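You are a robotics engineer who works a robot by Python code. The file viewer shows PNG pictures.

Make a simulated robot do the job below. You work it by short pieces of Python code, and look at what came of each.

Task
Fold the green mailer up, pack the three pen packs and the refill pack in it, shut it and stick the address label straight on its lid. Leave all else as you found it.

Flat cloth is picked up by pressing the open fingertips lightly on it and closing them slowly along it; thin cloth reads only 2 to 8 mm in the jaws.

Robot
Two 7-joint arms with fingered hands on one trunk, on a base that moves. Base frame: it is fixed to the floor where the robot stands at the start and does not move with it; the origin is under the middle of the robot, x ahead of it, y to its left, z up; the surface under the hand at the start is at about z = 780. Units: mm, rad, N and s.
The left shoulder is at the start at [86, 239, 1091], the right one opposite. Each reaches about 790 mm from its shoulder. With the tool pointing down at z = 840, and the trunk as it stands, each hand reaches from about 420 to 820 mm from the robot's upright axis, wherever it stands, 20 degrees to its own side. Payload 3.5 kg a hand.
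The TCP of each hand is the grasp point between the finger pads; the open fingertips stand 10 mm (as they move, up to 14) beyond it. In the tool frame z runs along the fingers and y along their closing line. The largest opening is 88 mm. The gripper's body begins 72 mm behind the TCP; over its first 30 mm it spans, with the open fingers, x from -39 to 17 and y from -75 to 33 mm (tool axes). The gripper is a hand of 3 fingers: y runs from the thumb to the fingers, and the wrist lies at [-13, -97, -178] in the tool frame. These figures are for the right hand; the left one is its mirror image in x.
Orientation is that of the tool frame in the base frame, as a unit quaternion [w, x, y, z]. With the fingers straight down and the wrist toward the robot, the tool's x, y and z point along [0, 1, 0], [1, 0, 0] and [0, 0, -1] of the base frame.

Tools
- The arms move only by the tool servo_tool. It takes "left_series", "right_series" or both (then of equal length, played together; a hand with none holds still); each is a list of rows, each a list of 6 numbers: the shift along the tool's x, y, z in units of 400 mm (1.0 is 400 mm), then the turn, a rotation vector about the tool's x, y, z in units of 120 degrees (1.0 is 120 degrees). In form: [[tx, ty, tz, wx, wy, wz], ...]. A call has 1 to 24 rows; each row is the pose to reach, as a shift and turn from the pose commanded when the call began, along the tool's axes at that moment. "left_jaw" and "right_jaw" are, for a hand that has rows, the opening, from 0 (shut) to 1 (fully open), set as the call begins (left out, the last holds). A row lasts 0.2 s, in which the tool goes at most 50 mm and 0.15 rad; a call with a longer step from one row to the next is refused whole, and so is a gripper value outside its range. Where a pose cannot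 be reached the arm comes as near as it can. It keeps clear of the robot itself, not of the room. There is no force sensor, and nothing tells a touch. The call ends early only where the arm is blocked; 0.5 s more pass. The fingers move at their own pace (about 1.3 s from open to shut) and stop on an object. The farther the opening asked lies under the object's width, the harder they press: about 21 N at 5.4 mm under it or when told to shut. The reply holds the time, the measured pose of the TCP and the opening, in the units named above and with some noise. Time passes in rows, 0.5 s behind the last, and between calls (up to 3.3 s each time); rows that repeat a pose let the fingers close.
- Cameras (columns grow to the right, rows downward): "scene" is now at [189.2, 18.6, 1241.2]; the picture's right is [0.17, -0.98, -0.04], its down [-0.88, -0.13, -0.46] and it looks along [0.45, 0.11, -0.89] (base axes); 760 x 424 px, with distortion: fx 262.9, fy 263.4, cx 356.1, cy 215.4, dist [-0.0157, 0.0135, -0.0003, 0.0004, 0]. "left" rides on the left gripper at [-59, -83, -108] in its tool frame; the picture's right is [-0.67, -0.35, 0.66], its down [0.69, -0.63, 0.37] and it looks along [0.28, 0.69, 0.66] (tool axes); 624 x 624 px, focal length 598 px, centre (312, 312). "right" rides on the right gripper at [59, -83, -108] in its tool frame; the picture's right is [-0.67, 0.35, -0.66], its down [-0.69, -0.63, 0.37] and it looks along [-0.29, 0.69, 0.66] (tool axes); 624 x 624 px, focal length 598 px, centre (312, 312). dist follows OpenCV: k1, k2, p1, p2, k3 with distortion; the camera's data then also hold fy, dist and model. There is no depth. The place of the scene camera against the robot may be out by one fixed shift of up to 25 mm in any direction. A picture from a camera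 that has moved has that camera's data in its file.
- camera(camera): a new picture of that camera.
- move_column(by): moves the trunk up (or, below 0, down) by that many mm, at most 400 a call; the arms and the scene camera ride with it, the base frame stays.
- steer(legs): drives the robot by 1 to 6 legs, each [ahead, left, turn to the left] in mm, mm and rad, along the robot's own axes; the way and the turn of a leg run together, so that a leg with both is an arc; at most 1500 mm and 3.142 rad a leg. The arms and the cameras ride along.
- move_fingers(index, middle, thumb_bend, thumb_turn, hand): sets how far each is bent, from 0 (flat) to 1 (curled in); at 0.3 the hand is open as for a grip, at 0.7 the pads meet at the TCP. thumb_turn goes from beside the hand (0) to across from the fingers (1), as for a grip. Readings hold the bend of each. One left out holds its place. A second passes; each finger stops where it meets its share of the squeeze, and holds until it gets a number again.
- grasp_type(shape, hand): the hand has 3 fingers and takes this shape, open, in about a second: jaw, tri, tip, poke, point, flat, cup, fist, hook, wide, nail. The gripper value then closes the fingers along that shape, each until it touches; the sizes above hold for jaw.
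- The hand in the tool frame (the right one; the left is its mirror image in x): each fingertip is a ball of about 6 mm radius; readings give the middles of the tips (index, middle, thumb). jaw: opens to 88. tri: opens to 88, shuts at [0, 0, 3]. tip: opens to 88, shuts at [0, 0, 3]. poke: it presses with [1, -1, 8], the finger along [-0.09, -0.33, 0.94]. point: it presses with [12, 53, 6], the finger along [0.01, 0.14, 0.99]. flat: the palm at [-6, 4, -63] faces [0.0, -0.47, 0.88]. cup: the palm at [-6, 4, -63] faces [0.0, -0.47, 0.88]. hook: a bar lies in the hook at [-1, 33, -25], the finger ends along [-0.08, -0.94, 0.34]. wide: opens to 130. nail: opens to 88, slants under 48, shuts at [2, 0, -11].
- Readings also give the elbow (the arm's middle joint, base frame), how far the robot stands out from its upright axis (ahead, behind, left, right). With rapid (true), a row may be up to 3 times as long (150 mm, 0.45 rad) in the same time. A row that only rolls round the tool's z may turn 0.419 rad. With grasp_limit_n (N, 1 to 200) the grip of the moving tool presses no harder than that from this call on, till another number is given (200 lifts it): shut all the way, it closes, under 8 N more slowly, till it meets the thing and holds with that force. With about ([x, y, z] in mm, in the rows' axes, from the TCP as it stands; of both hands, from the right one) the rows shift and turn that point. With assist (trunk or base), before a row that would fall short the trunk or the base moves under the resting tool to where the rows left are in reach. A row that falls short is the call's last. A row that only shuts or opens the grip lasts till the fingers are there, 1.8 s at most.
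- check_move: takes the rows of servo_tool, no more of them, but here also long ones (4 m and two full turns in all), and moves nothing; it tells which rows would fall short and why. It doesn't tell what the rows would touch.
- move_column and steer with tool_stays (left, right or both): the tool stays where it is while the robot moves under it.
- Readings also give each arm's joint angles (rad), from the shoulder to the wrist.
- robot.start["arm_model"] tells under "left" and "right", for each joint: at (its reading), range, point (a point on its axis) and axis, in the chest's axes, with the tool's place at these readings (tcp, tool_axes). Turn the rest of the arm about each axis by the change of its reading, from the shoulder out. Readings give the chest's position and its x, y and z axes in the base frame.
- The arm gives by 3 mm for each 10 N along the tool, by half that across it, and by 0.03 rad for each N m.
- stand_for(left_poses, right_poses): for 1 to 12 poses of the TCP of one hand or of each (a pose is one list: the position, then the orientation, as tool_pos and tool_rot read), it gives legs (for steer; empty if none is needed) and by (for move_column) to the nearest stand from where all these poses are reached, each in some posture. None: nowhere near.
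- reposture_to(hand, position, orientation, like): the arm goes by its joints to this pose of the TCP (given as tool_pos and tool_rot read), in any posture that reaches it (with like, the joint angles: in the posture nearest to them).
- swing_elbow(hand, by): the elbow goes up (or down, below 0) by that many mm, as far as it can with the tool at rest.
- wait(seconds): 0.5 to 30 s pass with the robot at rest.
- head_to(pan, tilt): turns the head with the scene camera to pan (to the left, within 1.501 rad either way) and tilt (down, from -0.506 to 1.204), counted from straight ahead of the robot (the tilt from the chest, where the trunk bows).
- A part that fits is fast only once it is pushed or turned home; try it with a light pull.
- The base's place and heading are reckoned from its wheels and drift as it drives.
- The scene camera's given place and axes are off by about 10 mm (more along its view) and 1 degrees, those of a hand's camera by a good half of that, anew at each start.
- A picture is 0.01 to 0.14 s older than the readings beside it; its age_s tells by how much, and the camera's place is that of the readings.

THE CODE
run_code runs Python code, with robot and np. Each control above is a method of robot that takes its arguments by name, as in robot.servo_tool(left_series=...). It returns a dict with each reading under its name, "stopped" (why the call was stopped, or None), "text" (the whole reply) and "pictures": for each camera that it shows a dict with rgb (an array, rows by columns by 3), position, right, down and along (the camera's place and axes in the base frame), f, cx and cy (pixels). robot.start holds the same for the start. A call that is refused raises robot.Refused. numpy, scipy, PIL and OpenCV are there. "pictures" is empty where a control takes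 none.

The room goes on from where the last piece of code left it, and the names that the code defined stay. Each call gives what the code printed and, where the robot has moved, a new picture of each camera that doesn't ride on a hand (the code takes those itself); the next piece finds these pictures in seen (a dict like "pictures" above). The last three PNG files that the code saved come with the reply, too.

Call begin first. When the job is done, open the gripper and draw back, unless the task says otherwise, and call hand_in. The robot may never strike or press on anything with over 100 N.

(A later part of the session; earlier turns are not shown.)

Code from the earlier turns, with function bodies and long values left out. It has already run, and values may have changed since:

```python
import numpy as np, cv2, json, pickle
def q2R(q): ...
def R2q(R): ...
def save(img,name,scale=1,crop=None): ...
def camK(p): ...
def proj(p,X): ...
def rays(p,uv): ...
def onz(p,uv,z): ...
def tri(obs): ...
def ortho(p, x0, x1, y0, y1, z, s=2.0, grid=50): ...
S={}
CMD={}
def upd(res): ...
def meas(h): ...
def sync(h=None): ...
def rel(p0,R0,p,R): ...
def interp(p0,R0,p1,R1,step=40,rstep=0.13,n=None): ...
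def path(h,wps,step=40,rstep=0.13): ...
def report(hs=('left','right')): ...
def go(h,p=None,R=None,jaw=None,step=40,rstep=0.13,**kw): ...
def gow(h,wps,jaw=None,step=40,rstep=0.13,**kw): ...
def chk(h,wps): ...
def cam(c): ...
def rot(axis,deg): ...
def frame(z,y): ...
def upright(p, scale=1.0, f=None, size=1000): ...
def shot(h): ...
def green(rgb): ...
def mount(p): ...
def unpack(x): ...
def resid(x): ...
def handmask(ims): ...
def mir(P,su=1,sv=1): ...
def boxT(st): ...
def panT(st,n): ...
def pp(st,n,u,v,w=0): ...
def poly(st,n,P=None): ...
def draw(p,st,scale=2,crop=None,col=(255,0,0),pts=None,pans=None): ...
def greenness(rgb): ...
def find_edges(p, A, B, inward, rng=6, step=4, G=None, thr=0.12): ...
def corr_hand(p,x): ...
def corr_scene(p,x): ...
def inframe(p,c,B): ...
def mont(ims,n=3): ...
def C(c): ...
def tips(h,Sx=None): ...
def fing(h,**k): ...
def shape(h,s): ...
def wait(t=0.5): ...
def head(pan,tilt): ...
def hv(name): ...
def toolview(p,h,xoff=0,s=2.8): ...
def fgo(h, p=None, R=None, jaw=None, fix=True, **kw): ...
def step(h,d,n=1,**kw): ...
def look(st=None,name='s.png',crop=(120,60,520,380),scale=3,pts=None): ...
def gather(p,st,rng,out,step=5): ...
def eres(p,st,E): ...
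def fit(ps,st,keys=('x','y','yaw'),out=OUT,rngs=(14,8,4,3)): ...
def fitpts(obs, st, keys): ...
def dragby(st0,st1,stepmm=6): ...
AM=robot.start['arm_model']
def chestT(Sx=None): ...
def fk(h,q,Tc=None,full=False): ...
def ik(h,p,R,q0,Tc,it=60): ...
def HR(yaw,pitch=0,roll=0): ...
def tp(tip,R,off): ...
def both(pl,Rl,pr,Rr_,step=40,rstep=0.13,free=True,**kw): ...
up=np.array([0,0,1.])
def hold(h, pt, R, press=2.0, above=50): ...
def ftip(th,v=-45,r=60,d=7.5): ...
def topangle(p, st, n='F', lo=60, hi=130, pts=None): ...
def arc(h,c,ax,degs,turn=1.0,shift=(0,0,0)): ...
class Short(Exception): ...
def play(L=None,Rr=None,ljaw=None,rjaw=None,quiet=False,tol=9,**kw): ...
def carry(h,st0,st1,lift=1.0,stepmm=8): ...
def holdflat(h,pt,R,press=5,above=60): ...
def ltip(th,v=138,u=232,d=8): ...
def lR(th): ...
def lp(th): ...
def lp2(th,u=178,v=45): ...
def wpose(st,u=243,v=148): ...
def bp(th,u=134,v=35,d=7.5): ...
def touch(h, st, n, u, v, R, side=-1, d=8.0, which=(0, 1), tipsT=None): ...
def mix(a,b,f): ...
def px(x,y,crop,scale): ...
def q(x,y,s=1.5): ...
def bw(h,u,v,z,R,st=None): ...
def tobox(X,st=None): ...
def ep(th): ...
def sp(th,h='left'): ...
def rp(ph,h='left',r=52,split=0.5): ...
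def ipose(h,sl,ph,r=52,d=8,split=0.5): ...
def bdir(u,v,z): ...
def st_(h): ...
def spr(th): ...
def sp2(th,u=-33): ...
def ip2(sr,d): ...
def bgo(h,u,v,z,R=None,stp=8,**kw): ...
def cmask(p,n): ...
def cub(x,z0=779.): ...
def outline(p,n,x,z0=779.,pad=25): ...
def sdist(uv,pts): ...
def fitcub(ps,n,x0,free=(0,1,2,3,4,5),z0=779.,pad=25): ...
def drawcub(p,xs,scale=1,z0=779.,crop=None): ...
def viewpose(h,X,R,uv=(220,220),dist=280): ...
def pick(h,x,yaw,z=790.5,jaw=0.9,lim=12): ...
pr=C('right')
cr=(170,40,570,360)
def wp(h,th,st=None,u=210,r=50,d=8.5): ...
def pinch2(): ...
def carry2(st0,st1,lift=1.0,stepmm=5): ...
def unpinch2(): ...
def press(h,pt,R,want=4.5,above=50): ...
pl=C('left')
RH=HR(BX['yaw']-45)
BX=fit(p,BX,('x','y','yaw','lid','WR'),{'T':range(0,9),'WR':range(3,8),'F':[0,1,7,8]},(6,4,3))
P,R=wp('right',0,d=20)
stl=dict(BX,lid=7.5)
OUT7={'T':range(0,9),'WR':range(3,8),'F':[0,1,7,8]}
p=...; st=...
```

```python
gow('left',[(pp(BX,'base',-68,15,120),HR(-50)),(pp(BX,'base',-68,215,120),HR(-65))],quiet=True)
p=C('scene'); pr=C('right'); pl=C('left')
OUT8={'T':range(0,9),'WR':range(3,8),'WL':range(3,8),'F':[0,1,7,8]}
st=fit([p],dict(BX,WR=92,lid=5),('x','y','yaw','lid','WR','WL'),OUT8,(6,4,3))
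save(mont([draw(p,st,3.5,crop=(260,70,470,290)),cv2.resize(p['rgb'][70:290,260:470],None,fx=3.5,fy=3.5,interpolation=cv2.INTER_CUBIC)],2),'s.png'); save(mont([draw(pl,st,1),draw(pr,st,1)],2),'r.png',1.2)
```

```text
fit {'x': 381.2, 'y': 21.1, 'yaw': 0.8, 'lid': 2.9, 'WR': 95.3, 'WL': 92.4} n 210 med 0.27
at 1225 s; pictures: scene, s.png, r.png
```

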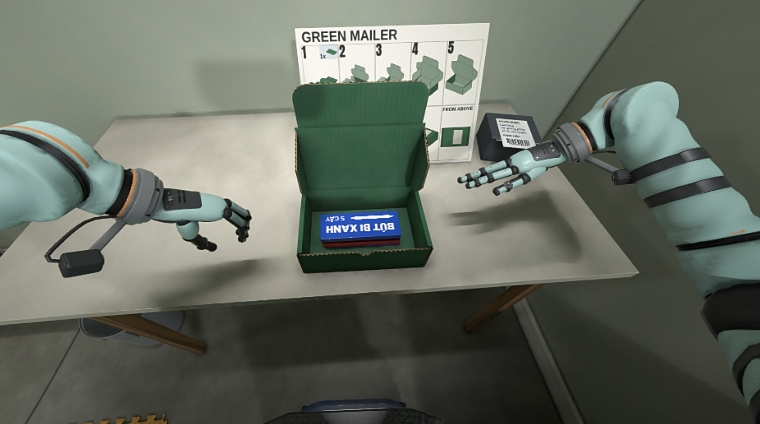

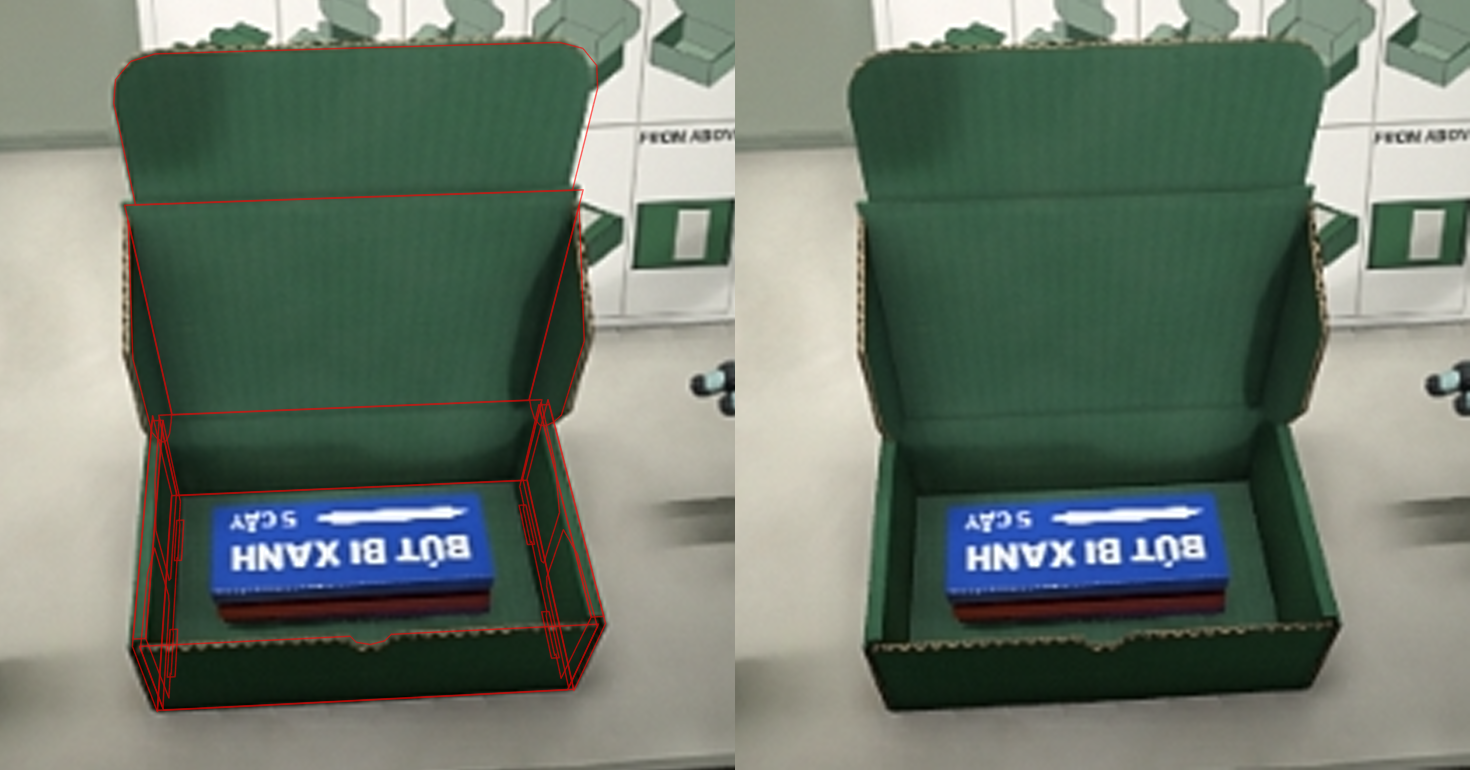

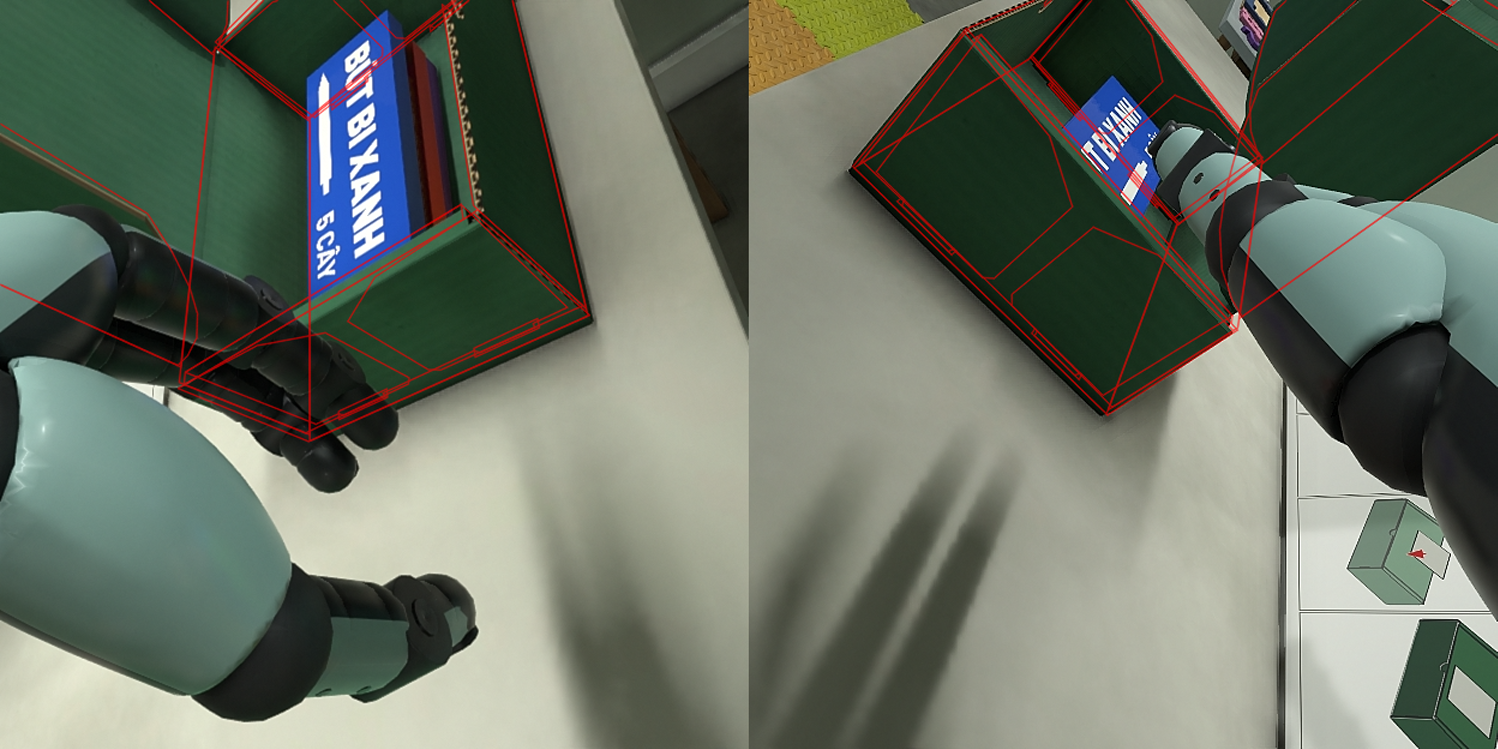

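```python
BX=st; BX['T']=0
def tpin(st,u=350,v=-15,off=0):
    T=panT(st,'T'); return pp(st,'T',u,v,-1.5), rot(T[:3,1],-off)@frame(-T[:3,0],-T[:3,2])
go('right',pp(BX,'base',-20,-260,200),HR(70,10),quiet=True); shape('right','jaw'); shape('left','flat'); sync()
P,R=tpin(BX); print(P,R)
chk('right',[(pp(BX,'base',0,-200,330),HR(30,10)),(P+up*45,R),(P,R)]+[tpin(dict(BX,T=t)) for t in range(10,91,10)])
Rw=HR(BX['yaw']-90,0)
chk('left',[bw('left',-10,114,130,Rw),bw('left',-10,114,83,Rw)])
print(S['right_joint angles'],AM['right']['range'],S['trunk travel left (down, up)'])
```

```text
[ 451.696    7.093 1057.323] [[-0.014  0.999  0.034]
 [ 1.     0.014  0.   ]
 [-0.     0.034 -0.999]]
every row is in reach
right fingertips at the last pose, as now bent (base frame): [[398.0, 12.0, 1049.0], [399.0, -2.0, 1051.0], [400.0, 7.0, 950.0]]
every row is in reach
left fingertips at the last pose, as now bent (base frame): [[350.0, 144.0, 867.0], [370.0, 137.0, 861.0], [324.0, 178.0, 886.0]]
[0.679, 1.257, 0.023, 1.84, 2.442, -1.703, -0.117] [[-1.15192, 2.96706], [-0.40143, 2.56563], [-2.56563, 2.56563], [0.03491, 2.51327], [-2.86234, 2.86234], [-2.86234, 2.86234], [-3.00197, 3.00197]] [-162.0, 293.0]
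at 1229 s; pictures: scene
```

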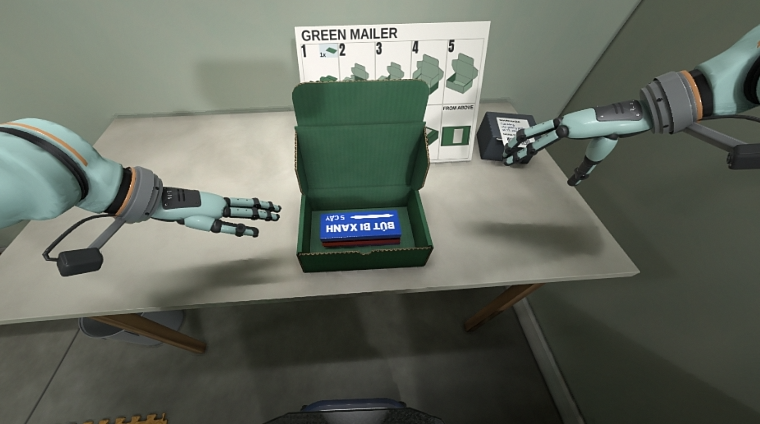

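```python
fgo('left',*bw('left',-12,140,120,Rw),fix=False); fgo('left',*bw('left',-12,114,93,Rw)); st_('left')
gow('right',[(pp(BX,'base',0,-200,330),HR(30,10)),(P+up*50,R)],jaw=0.45,quiet=True); fgo('right',P+up*32,R); st_('right')
p=C('scene'); pr=C('right'); pl=C('left'); print(S['right_elbow'])
save(draw(p,BX,3,crop=cr),'s.png'); save(mont([draw(pl,BX,1),draw(pr,BX,1)],2),'r.png',1.2)
```

```text
left pos [357.6 250.8 884.2] err [ 0.6  1.  -1.5] rerr [-0.004 -0.004 -0.002] gap 0.0 t 1232.4
left pos [358.2 223.5 858.7] err [ 0.8 -0.3  0. ] rerr [-0.004 -0.002  0.004] gap 0.0 t 1233.9
left tcp [[-20.2 202.7  77. ]] err [ 0.8 -0.3  0. ] tips [[-29.4, 121.9, 98.7], [-11.3, 113.5, 93.4], [-53.2, 154.5, 117.2]] [0.0, 0.0, 0.32, 0.0]
right pos [ 453.5    6.9 1088.9] err [ 1.8 -0.2 -0.4] rerr [-0.    -0.003 -0.003] gap 39.7 t 1238.7
right tcp [[ 72.1 -15.2 307.2]] err [ 1.8 -0.2 -0.4] tips [[98.6, -10.6, 305.2], [98.3, -24.2, 304.6], [46.1, -14.6, 304.5]] [0.51, 0.52, 0.51, 1.0]
[256.6, -272.1, 1178.1]
at 1239 s; pictures: scene, s.png, r.png
```

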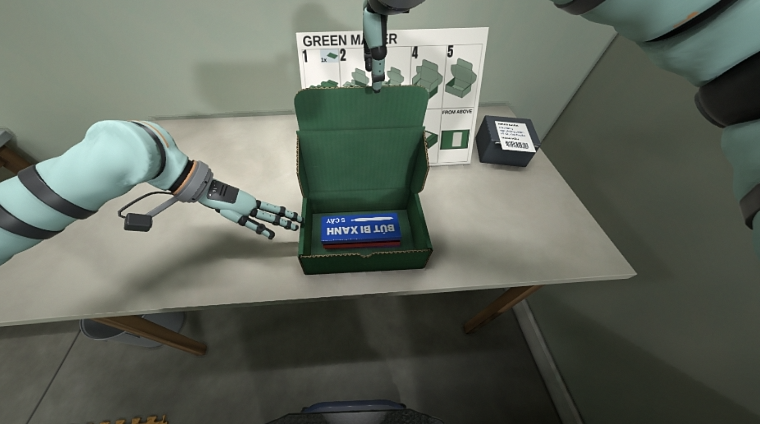

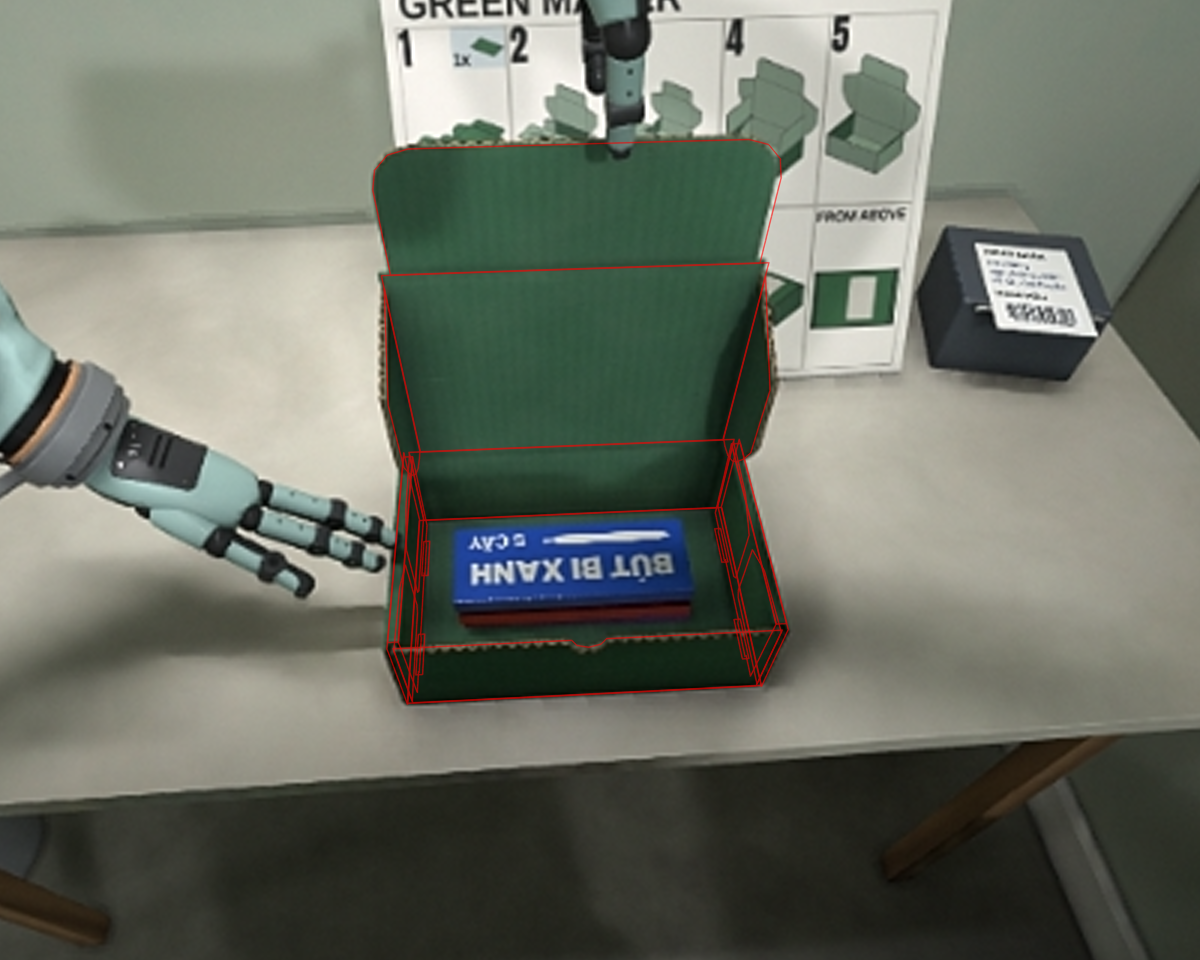

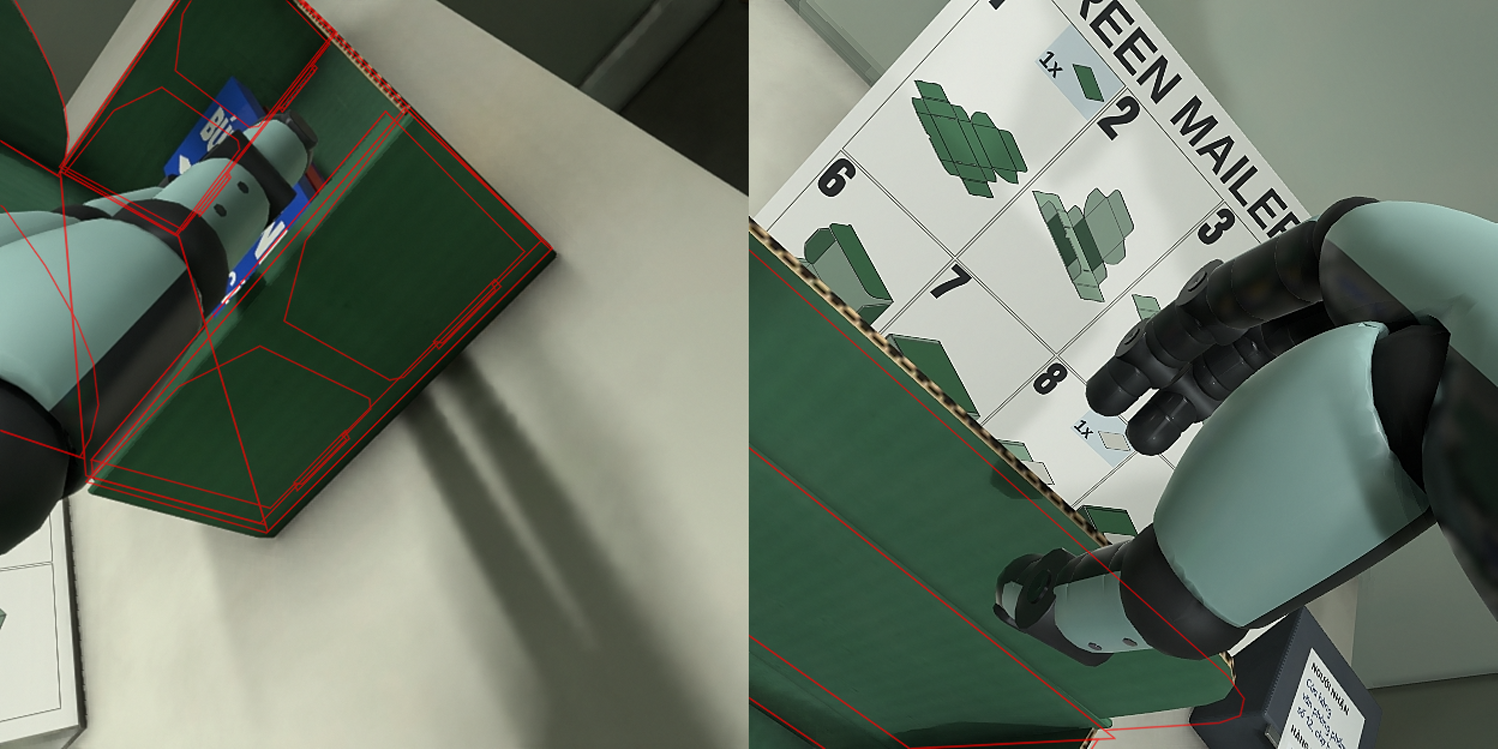

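```python
def linefit(obs,st=None):
    # a line along the box's v axis seen in several pictures -> (u,h)
    st=st or BX; A=[];b=[]
    for pic,uv in obs:
        c,v=rays(pic,uv); T=np.linalg.inv(boxT(st)); c=T[:3,:3]@c+T[:3,3]; v=v@T[:3,:3].T
        for w in v:
            n=np.array([-w[2],w[0]]); n/=np.linalg.norm(n); A.append(n); b.append(n@c[[0,2]])
    s=np.linalg.lstsq(np.array(A),np.array(b),rcond=None)[0]; return s,np.array(A)@s-b
e=linefit([(pr,[q(760-749,237,1.2),q(900-749,362,1.2),q(1090-749,535,1.2)]),(p,[px(450,146,cr,3),px(700,140,cr,3)])]); print(e, tobox(pp(BX,'T',364,0)))
e0=(meas('left')[0]-CMD['left'][0])[2]
step('left',bdir(0,0.5,-12),n=3); st_('left')
for k in range(3):
    if (meas('left')[0]-CMD['left'][0])[2]-e0>3.3: break
    step('left',[0,0,-2]); st_('left')
pl=C('left'); p=C('scene'); save(p['rgb'],'s.png',6,crop=(250,170,350,280))
```

```text
(array([ 74.347, 286.77 ]), array([ 0.023, -0.157,  0.133, -0.208,  0.209])) [[ 68.307   0.    289.564]]
left tcp [[-21.6 203.7  65.7]] err [-0.6  0.2  0.7] tips [[-30.9, 123.0, 87.6], [-12.2, 114.8, 83.3], [-54.6, 155.7, 106.1]] [0.0, 0.0, 0.32, 0.0]
left tcp [[-21.  203.1  64.9]] err [ 0.  -0.4  1.9] tips [[-30.4, 122.4, 86.8], [-12.3, 113.7, 82.9], [-54.1, 155.1, 105.2]] [0.0, 0.0, 0.32, 0.0]
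left tcp [[-22.2 202.7  64. ]] err [-1.2 -0.8  3. ] tips [[-31.8, 122.1, 86.2], [-13.3, 113.5, 83.3], [-55.4, 154.9, 104.5]] [0.0, 0.0, 0.32, 0.0]
left tcp [[-19.6 202.9  61. ]] err [ 1.4 -0.6  2. ] tips [[-29.0, 122.4, 83.5], [-10.4, 112.0, 80.0], [-52.7, 155.2, 101.7]] [0.0, 0.0, 0.32, 0.0]
at 1242 s; pictures: scene, s.png
```

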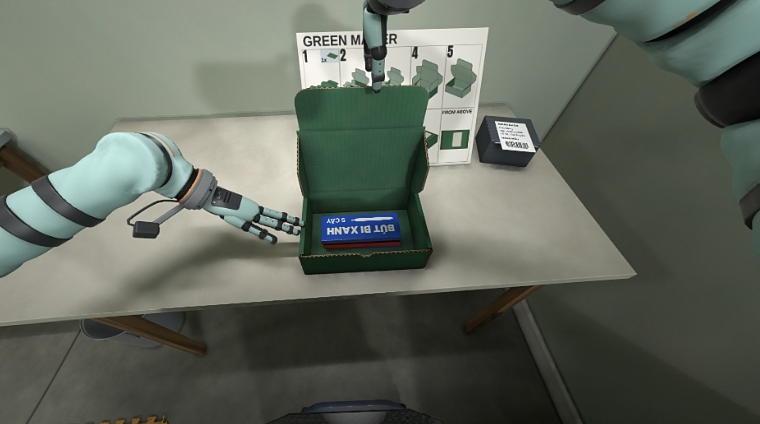

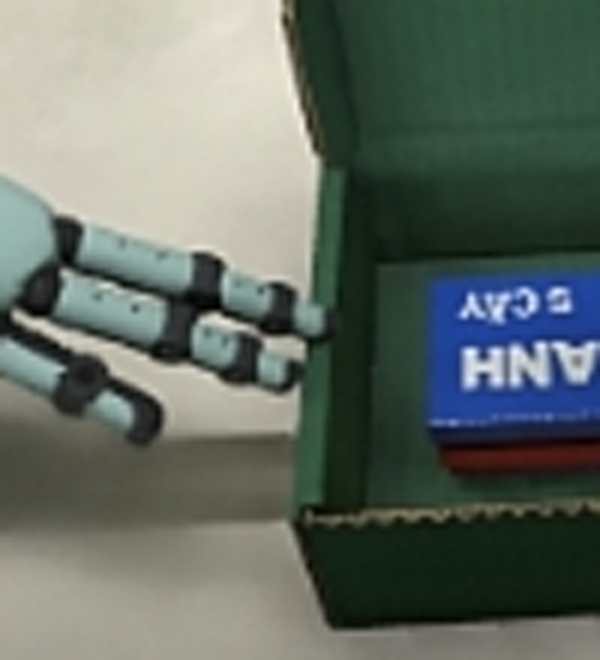

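```python
BM=dict(BX,z=780.0,lid=1.3,T=0); print(tobox(pp(BM,'T',364,0)))
def tpin(st,u=350,v=-15,off=0):
    T=panT(st,'T'); return pp(st,'T',u,v,0), rot(T[:3,1],-off)@frame(-T[:3,0],-T[:3,2])
P,R=tpin(BM)
fgo('right',P+up*25,R); go('right',P,R,step=10,quiet=True)
step('right',[0,0,0],n=4,rjaw=0.0,grasp_limit_n=15); st_('right'); print(S['right_finger_gap'])
play(Rr=[tpin(dict(BM,T=t,lid=1.3+3*t/90)) for t in np.arange(5,46,5.)]); 
p=C('scene'); st=dict(BM,T=45,lid=2.8)
save(draw(p,st,3,crop=cr),'s.png'); save(draw(C('right'),st,1.2),'r.png')
```

```text
[[ 74.485   0.    287.986]]
right pos [ 455.2    7.3 1080.5] err [-0.8  0.1 -0.2] rerr [ 0.001  0.004 -0.004] gap 39.7 t 1243.3
right tcp [[ 73.  -16.  274.3]] err [-1.6 -1.1  0.3] tips [[73.8, -11.6, 270.8], [76.0, -25.6, 274.1], [64.0, -15.7, 272.3]] [0.7, 0.72, 0.68, 1.0]
0.0
right pos [ 406.6    5.4 1045.2] err [-5.4 -1.1  7.1] rerr [ 0.003 -0.001  0.001] gap 0.0 t 1249.4
at 1249 s; pictures: scene, s.png, r.png
```

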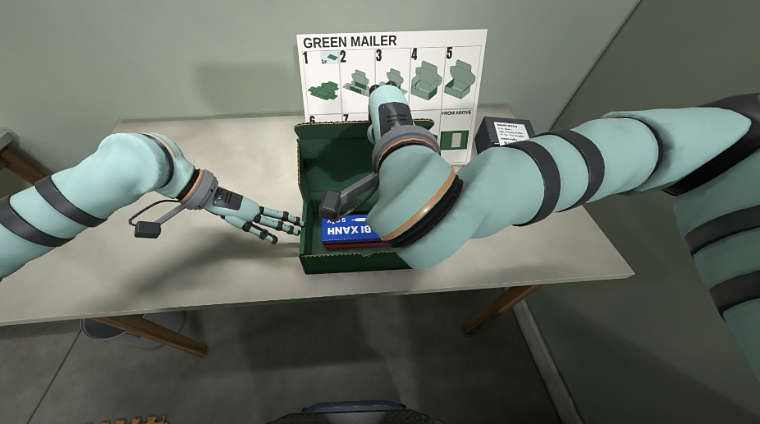

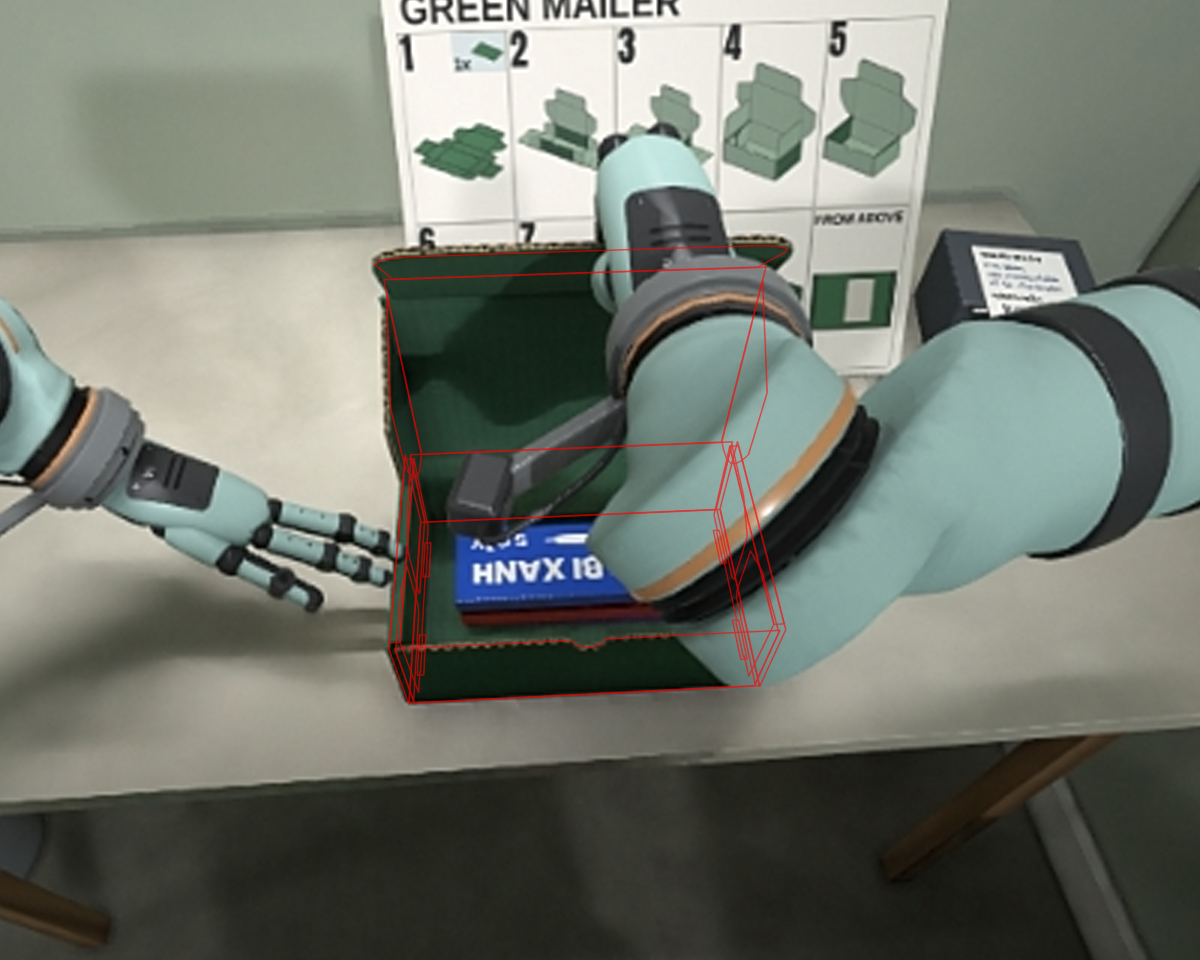

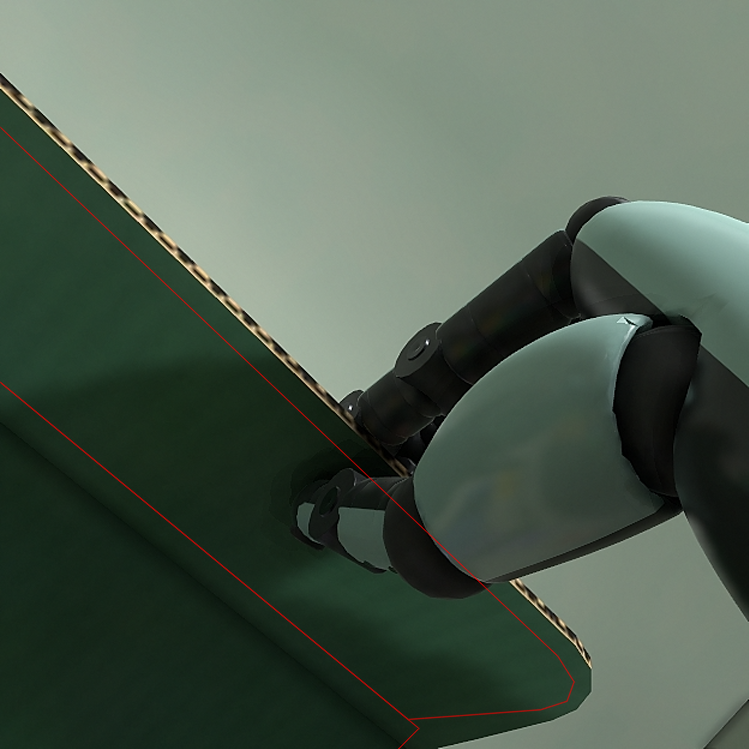

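```python
wait(0.5); report(); print(S['right_joint angles'],S['right_elbow'],S['chest position'])
p=C('scene'); pr=C('right')
st=fit([p,pr],dict(BM,T=33,lid=9),('lid','T'),{'T':range(0,9),'WL':range(3,8)},(12,8,5))
save(draw(p,st,3,crop=cr),'s.png'); save(draw(pr,st,1.2),'r.png')
```

```text
left pos [356.  223.2 844.6] err [-1.4 -1.1  3.9] rerr [-0.018 -0.004  0.002] gap 0.0 t 1249.9
right pos [ 406.9    5.3 1044.8] err [-5.1 -1.2  6.7] rerr [ 0.003 -0.001  0.001] gap 0.0 t 1249.9
[1.66, 0.833, -1.257, 2.342, 0.986, -2.316, 2.482] [258.8, -290.8, 1105.1] [-77.3, 56.2, 1085.4]
fit {'lid': 7.3, 'T': 34.6} n 104 med 0.26
at 1250 s; pictures: scene, s.png, r.png
```

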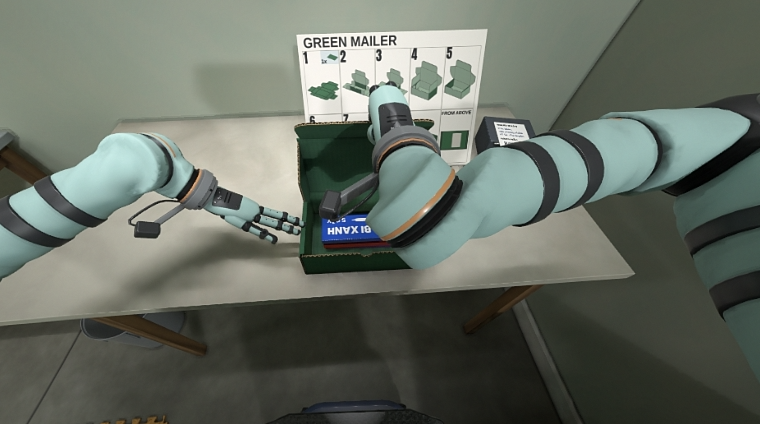

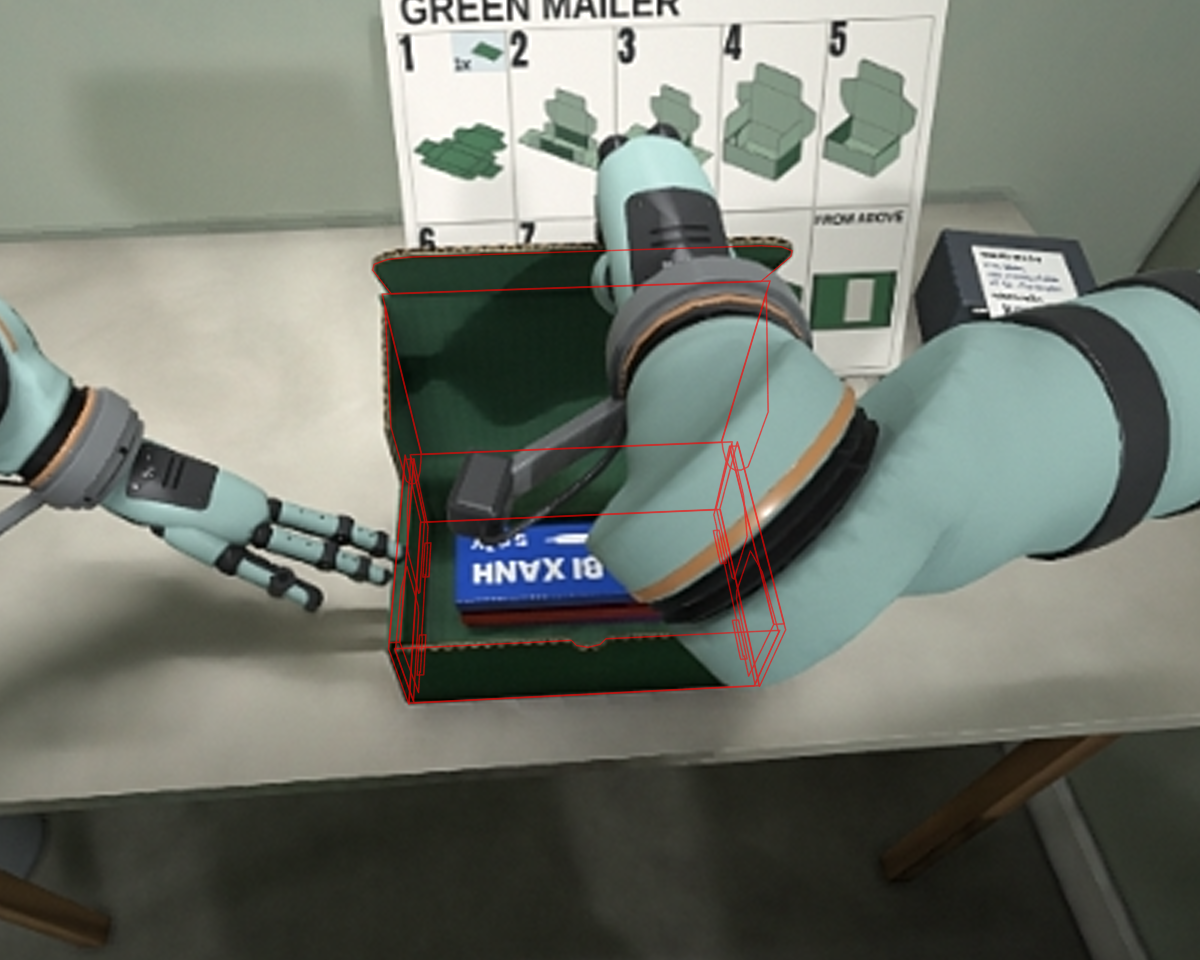

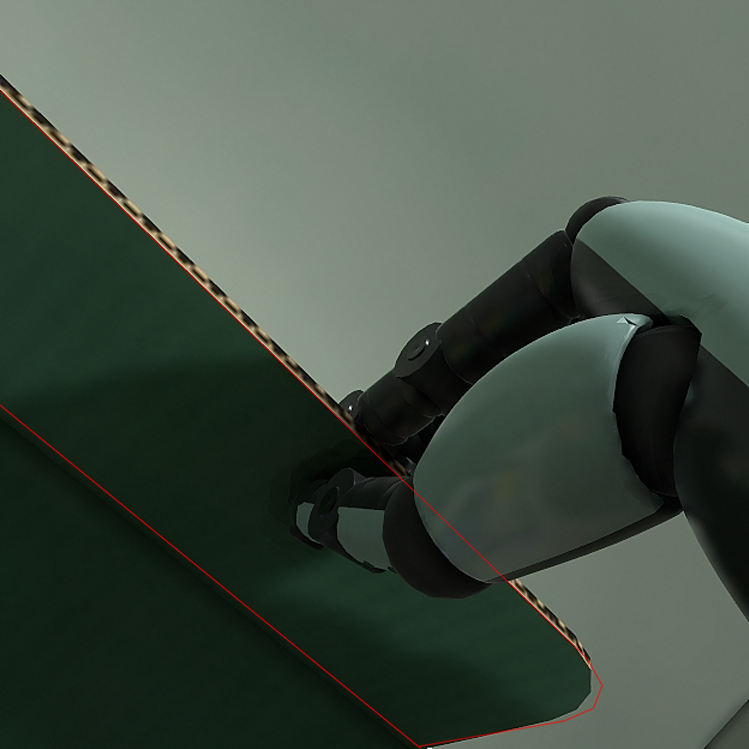

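```python
step('right',[0,0,0],n=3,rjaw=0.45,tol=14)
step('right',-CMD['right'][1][:,2]*40,n=2,tol=14); step('left',[0,8,25],n=2)
r=upd(robot.steer(legs=[[-110,0,0]],tool_stays='both')); print(r['stopped'],S['robot x, y, heading']); report(); print(S['right_joint angles'],S['right_elbow']); sync()
p=C('scene'); pr=C('right')
st=fit([p],dict(BM,T=24,lid=4),('x','y','yaw','lid','T'),OUT8,(10,6,4,3))
st2=fit([p,pr],st,('lid','T'),{'T':range(0,9),'WL':range(3,8)},(8,5))
save(draw(p,st,3,crop=cr),'s.png'); save(draw(pr,st2,1.2),'r.png')
```

```text
None [-226.2, 56.2, -0.012]
left pos [356.6 230.5 868.8] err [-0.8 -1.8  3.1] rerr [ 0.    -0.002  0.   ] gap 0.0 t 1257.1
right pos [ 377.8    1.8 1067.7] err [-5.1 -4.3  2.2] rerr [ 0.     0.005 -0.   ] gap 39.7 t 1257.1
[1.749, 0.852, -1.251, 2.087, 0.843, -1.936, 2.208] [150.4, -289.7, 1129.4]
fit {'x': 381.6, 'y': 20.6, 'yaw': 0.9, 'lid': 7.9, 'T': 3.3} n 155 med 0.18
fit {'lid': 6.4, 'T': 7.9} n 93 med 0.28
at 1257 s; pictures: scene, s.png, r.png
```

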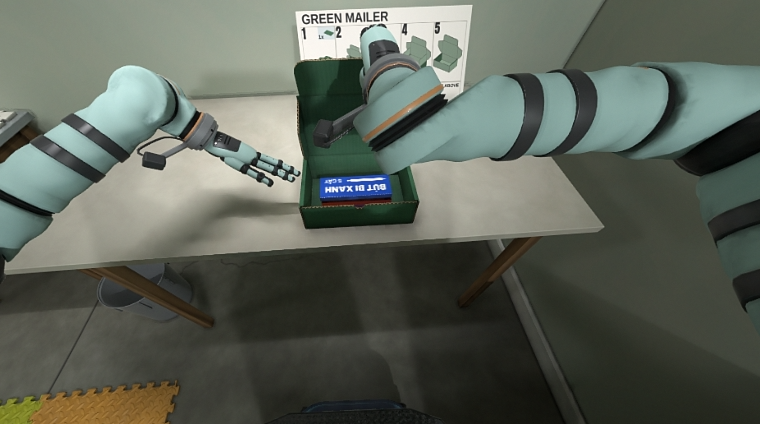

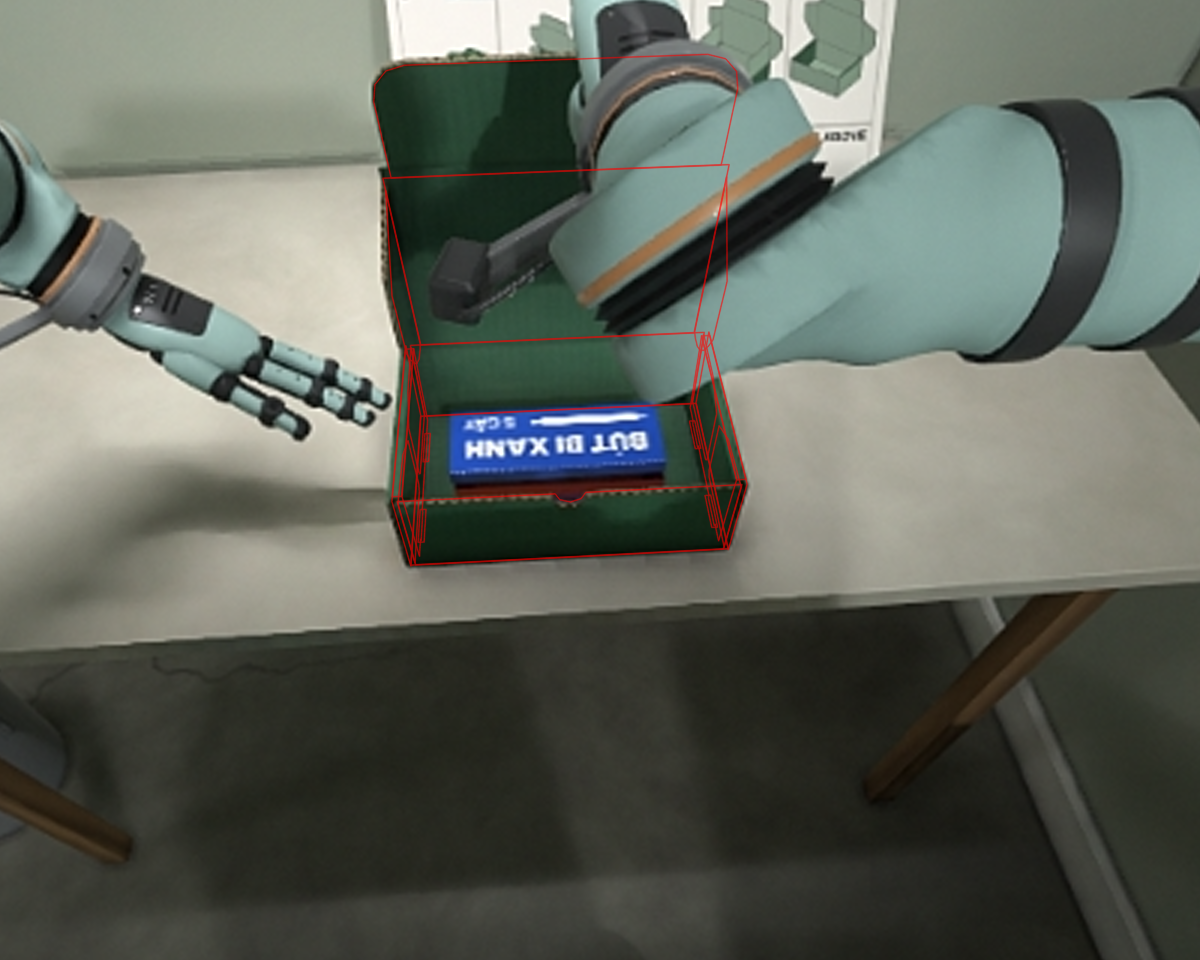

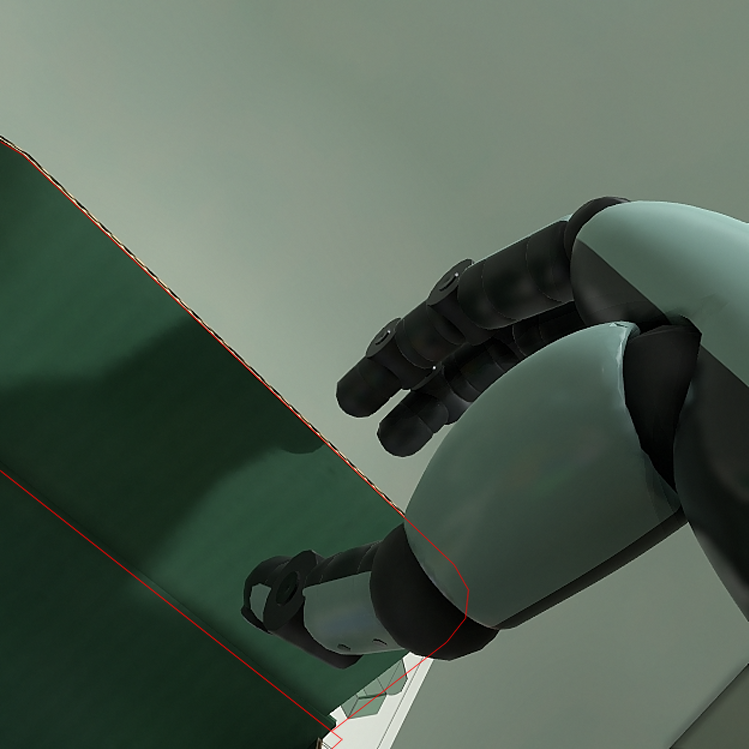

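```python
BX.update(x=st['x'],y=st['y'],yaw=st['yaw']); BM.update(x=st['x'],y=st['y'],yaw=st['yaw'])
e=linefit([(pr,[q(60,192,1.2),q(200,322,1.2),q(380,490,1.2)]),(p,[px(450,59,cr,3),px(570,56,cr,3)])])[0]
c=linefit([(pr,[q(150,590,1.2),q(325,706,1.2)]),(p,[px(381,168,cr,3)])])[0]
print(e,c,np.degrees(np.arctan2(75.6-c[0],c[1]-73.3)),np.degrees(np.arctan2(c[0]-e[0],e[1]-c[1])),np.linalg.norm(e-c))
```

```text
[ 50.549 285.417] [ 64.733 219.37 ] 4.254768295617147 12.120473682510422 67.55284437062289
at 1257 s; pictures: none, as the robot has not moved
```

```python
BM.update(lid=5.3,T=8)
def lwall(u=-12,v=115.5,want=3.3):
    Rw=HR(BX['yaw']-90,0); fgo('left',*bw('left',u,v,95,Rw)); e0=(meas('left')[0]-CMD['left'][0])[2]
    step('left',[0,0,-14],n=3)
    for k in range(4):
        if (meas('left')[0]-CMD['left'][0])[2]-e0>want: break
        step('left',[0,0,-1.5])
    st_('left')
lwall()
P,R=tpin(BM,u=348,off=6)
gow('right',[(P-R[:,2]*40,R)],quiet=True); fgo('right',P-R[:,2]*28,R)
chk('right',[(P,R)]+[tpin(dict(BM,T=t),u=348,off=6) for t in range(18,91,8)])
pr=C('right'); save(draw(pr,BM,1.2),'r.png'); print(S['right_joint angles'],S['right_elbow'])
```

```text
left pos [357.2 224.5 860.2] err [-0.1 -0.2 -0.5] rerr [ 0.002 -0.002 -0.   ] gap 0.0 t 1259.1
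left tcp [[-21.6 204.6  62.1]] err [-0.6  0.1  3.1] tips [[-31.2, 124.0, 84.3], [-13.3, 113.3, 81.4], [-54.8, 156.8, 102.6]] [0.0, 0.0, 0.32, 0.0]
right pos [ 425.2    6.  1079.3] err [-1.2 -0.3  0.7] rerr [-0.001 -0.002  0.007] gap 39.7 t 1265.3
every row is in reach
right fingertips at the last pose, as now bent (base frame): [[391.0, 8.0, 1022.0], [391.0, -6.0, 1022.0], [400.0, 4.0, 969.0]]
[1.909, 0.791, -1.176, 1.611, 1.395, -1.679, 1.744] [149.9, -258.2, 1166.5]
at 1265 s; pictures: scene, r.png
```

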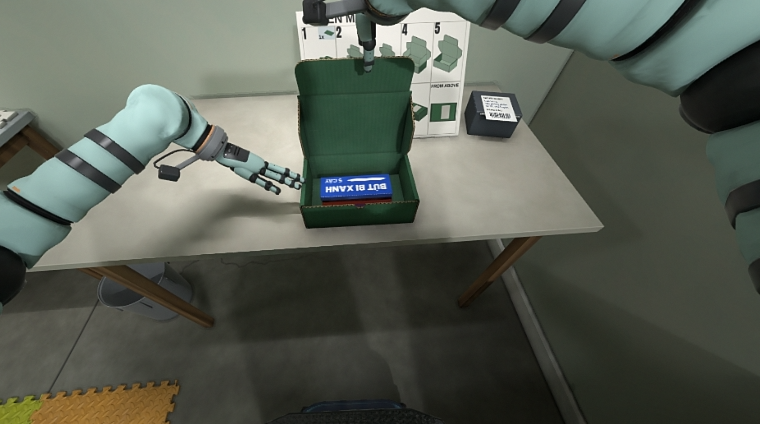

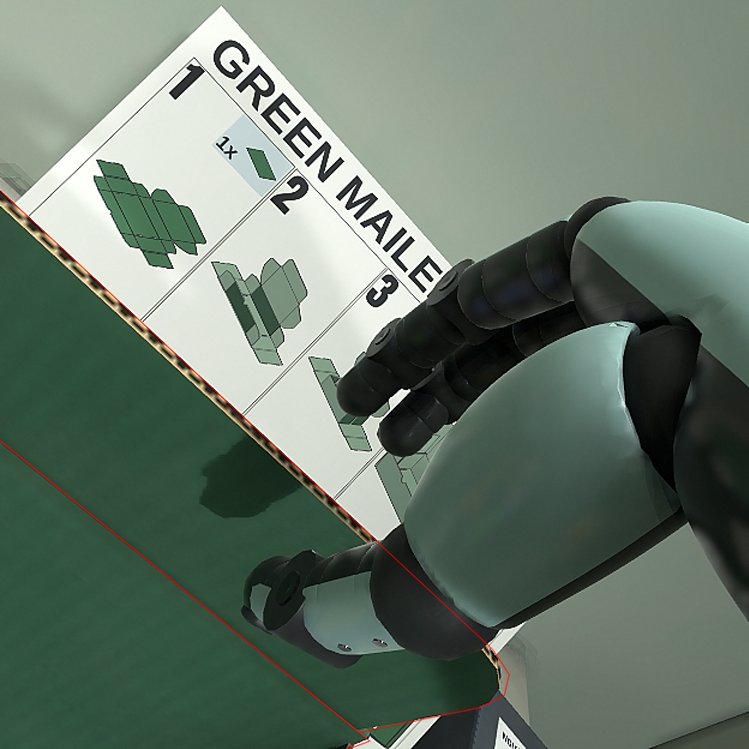

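```python
go('right',P,R,step=10,quiet=True)
step('right',[0,0,0],n=4,rjaw=0.0,grasp_limit_n=15); st_('right')
play(Rr=[tpin(dict(BM,T=t),u=348,off=6) for t in np.arange(14,63,6.)],tol=14); print(S['right_joint angles'],S['right_elbow'])
p=C('scene'); pr=C('right')
st=fit([p,pr],dict(BM,T=55,lid=8),('lid','T'),{'T':range(0,9),'WL':range(3,8)},(12,8,5))
save(draw(p,st,3,crop=cr),'s.png'); save(draw(pr,st,1.2),'r.png')
```

```text
right tcp [[ 52.6 -16.3 270.5]] err [-0.7 -1.3  0.1] tips [[55.3, -11.2, 268.6], [55.9, -23.9, 267.9], [46.0, -16.9, 265.9]] [0.71, 0.71, 0.68, 1.0]
right pos [ 394.2    5.3 1024.2] err [-3.4 -0.5  2.9] rerr [ 0.003 -0.009  0.011] gap 0.0 t 1270.9
[1.51, 0.752, -1.415, 1.969, 0.051, -1.918, 2.36] [148.6, -282.7, 1044.3]
fit {'lid': 7.2, 'T': 57.4} n 96 med 0.67
at 1271 s; pictures: scene, s.png, r.png
```

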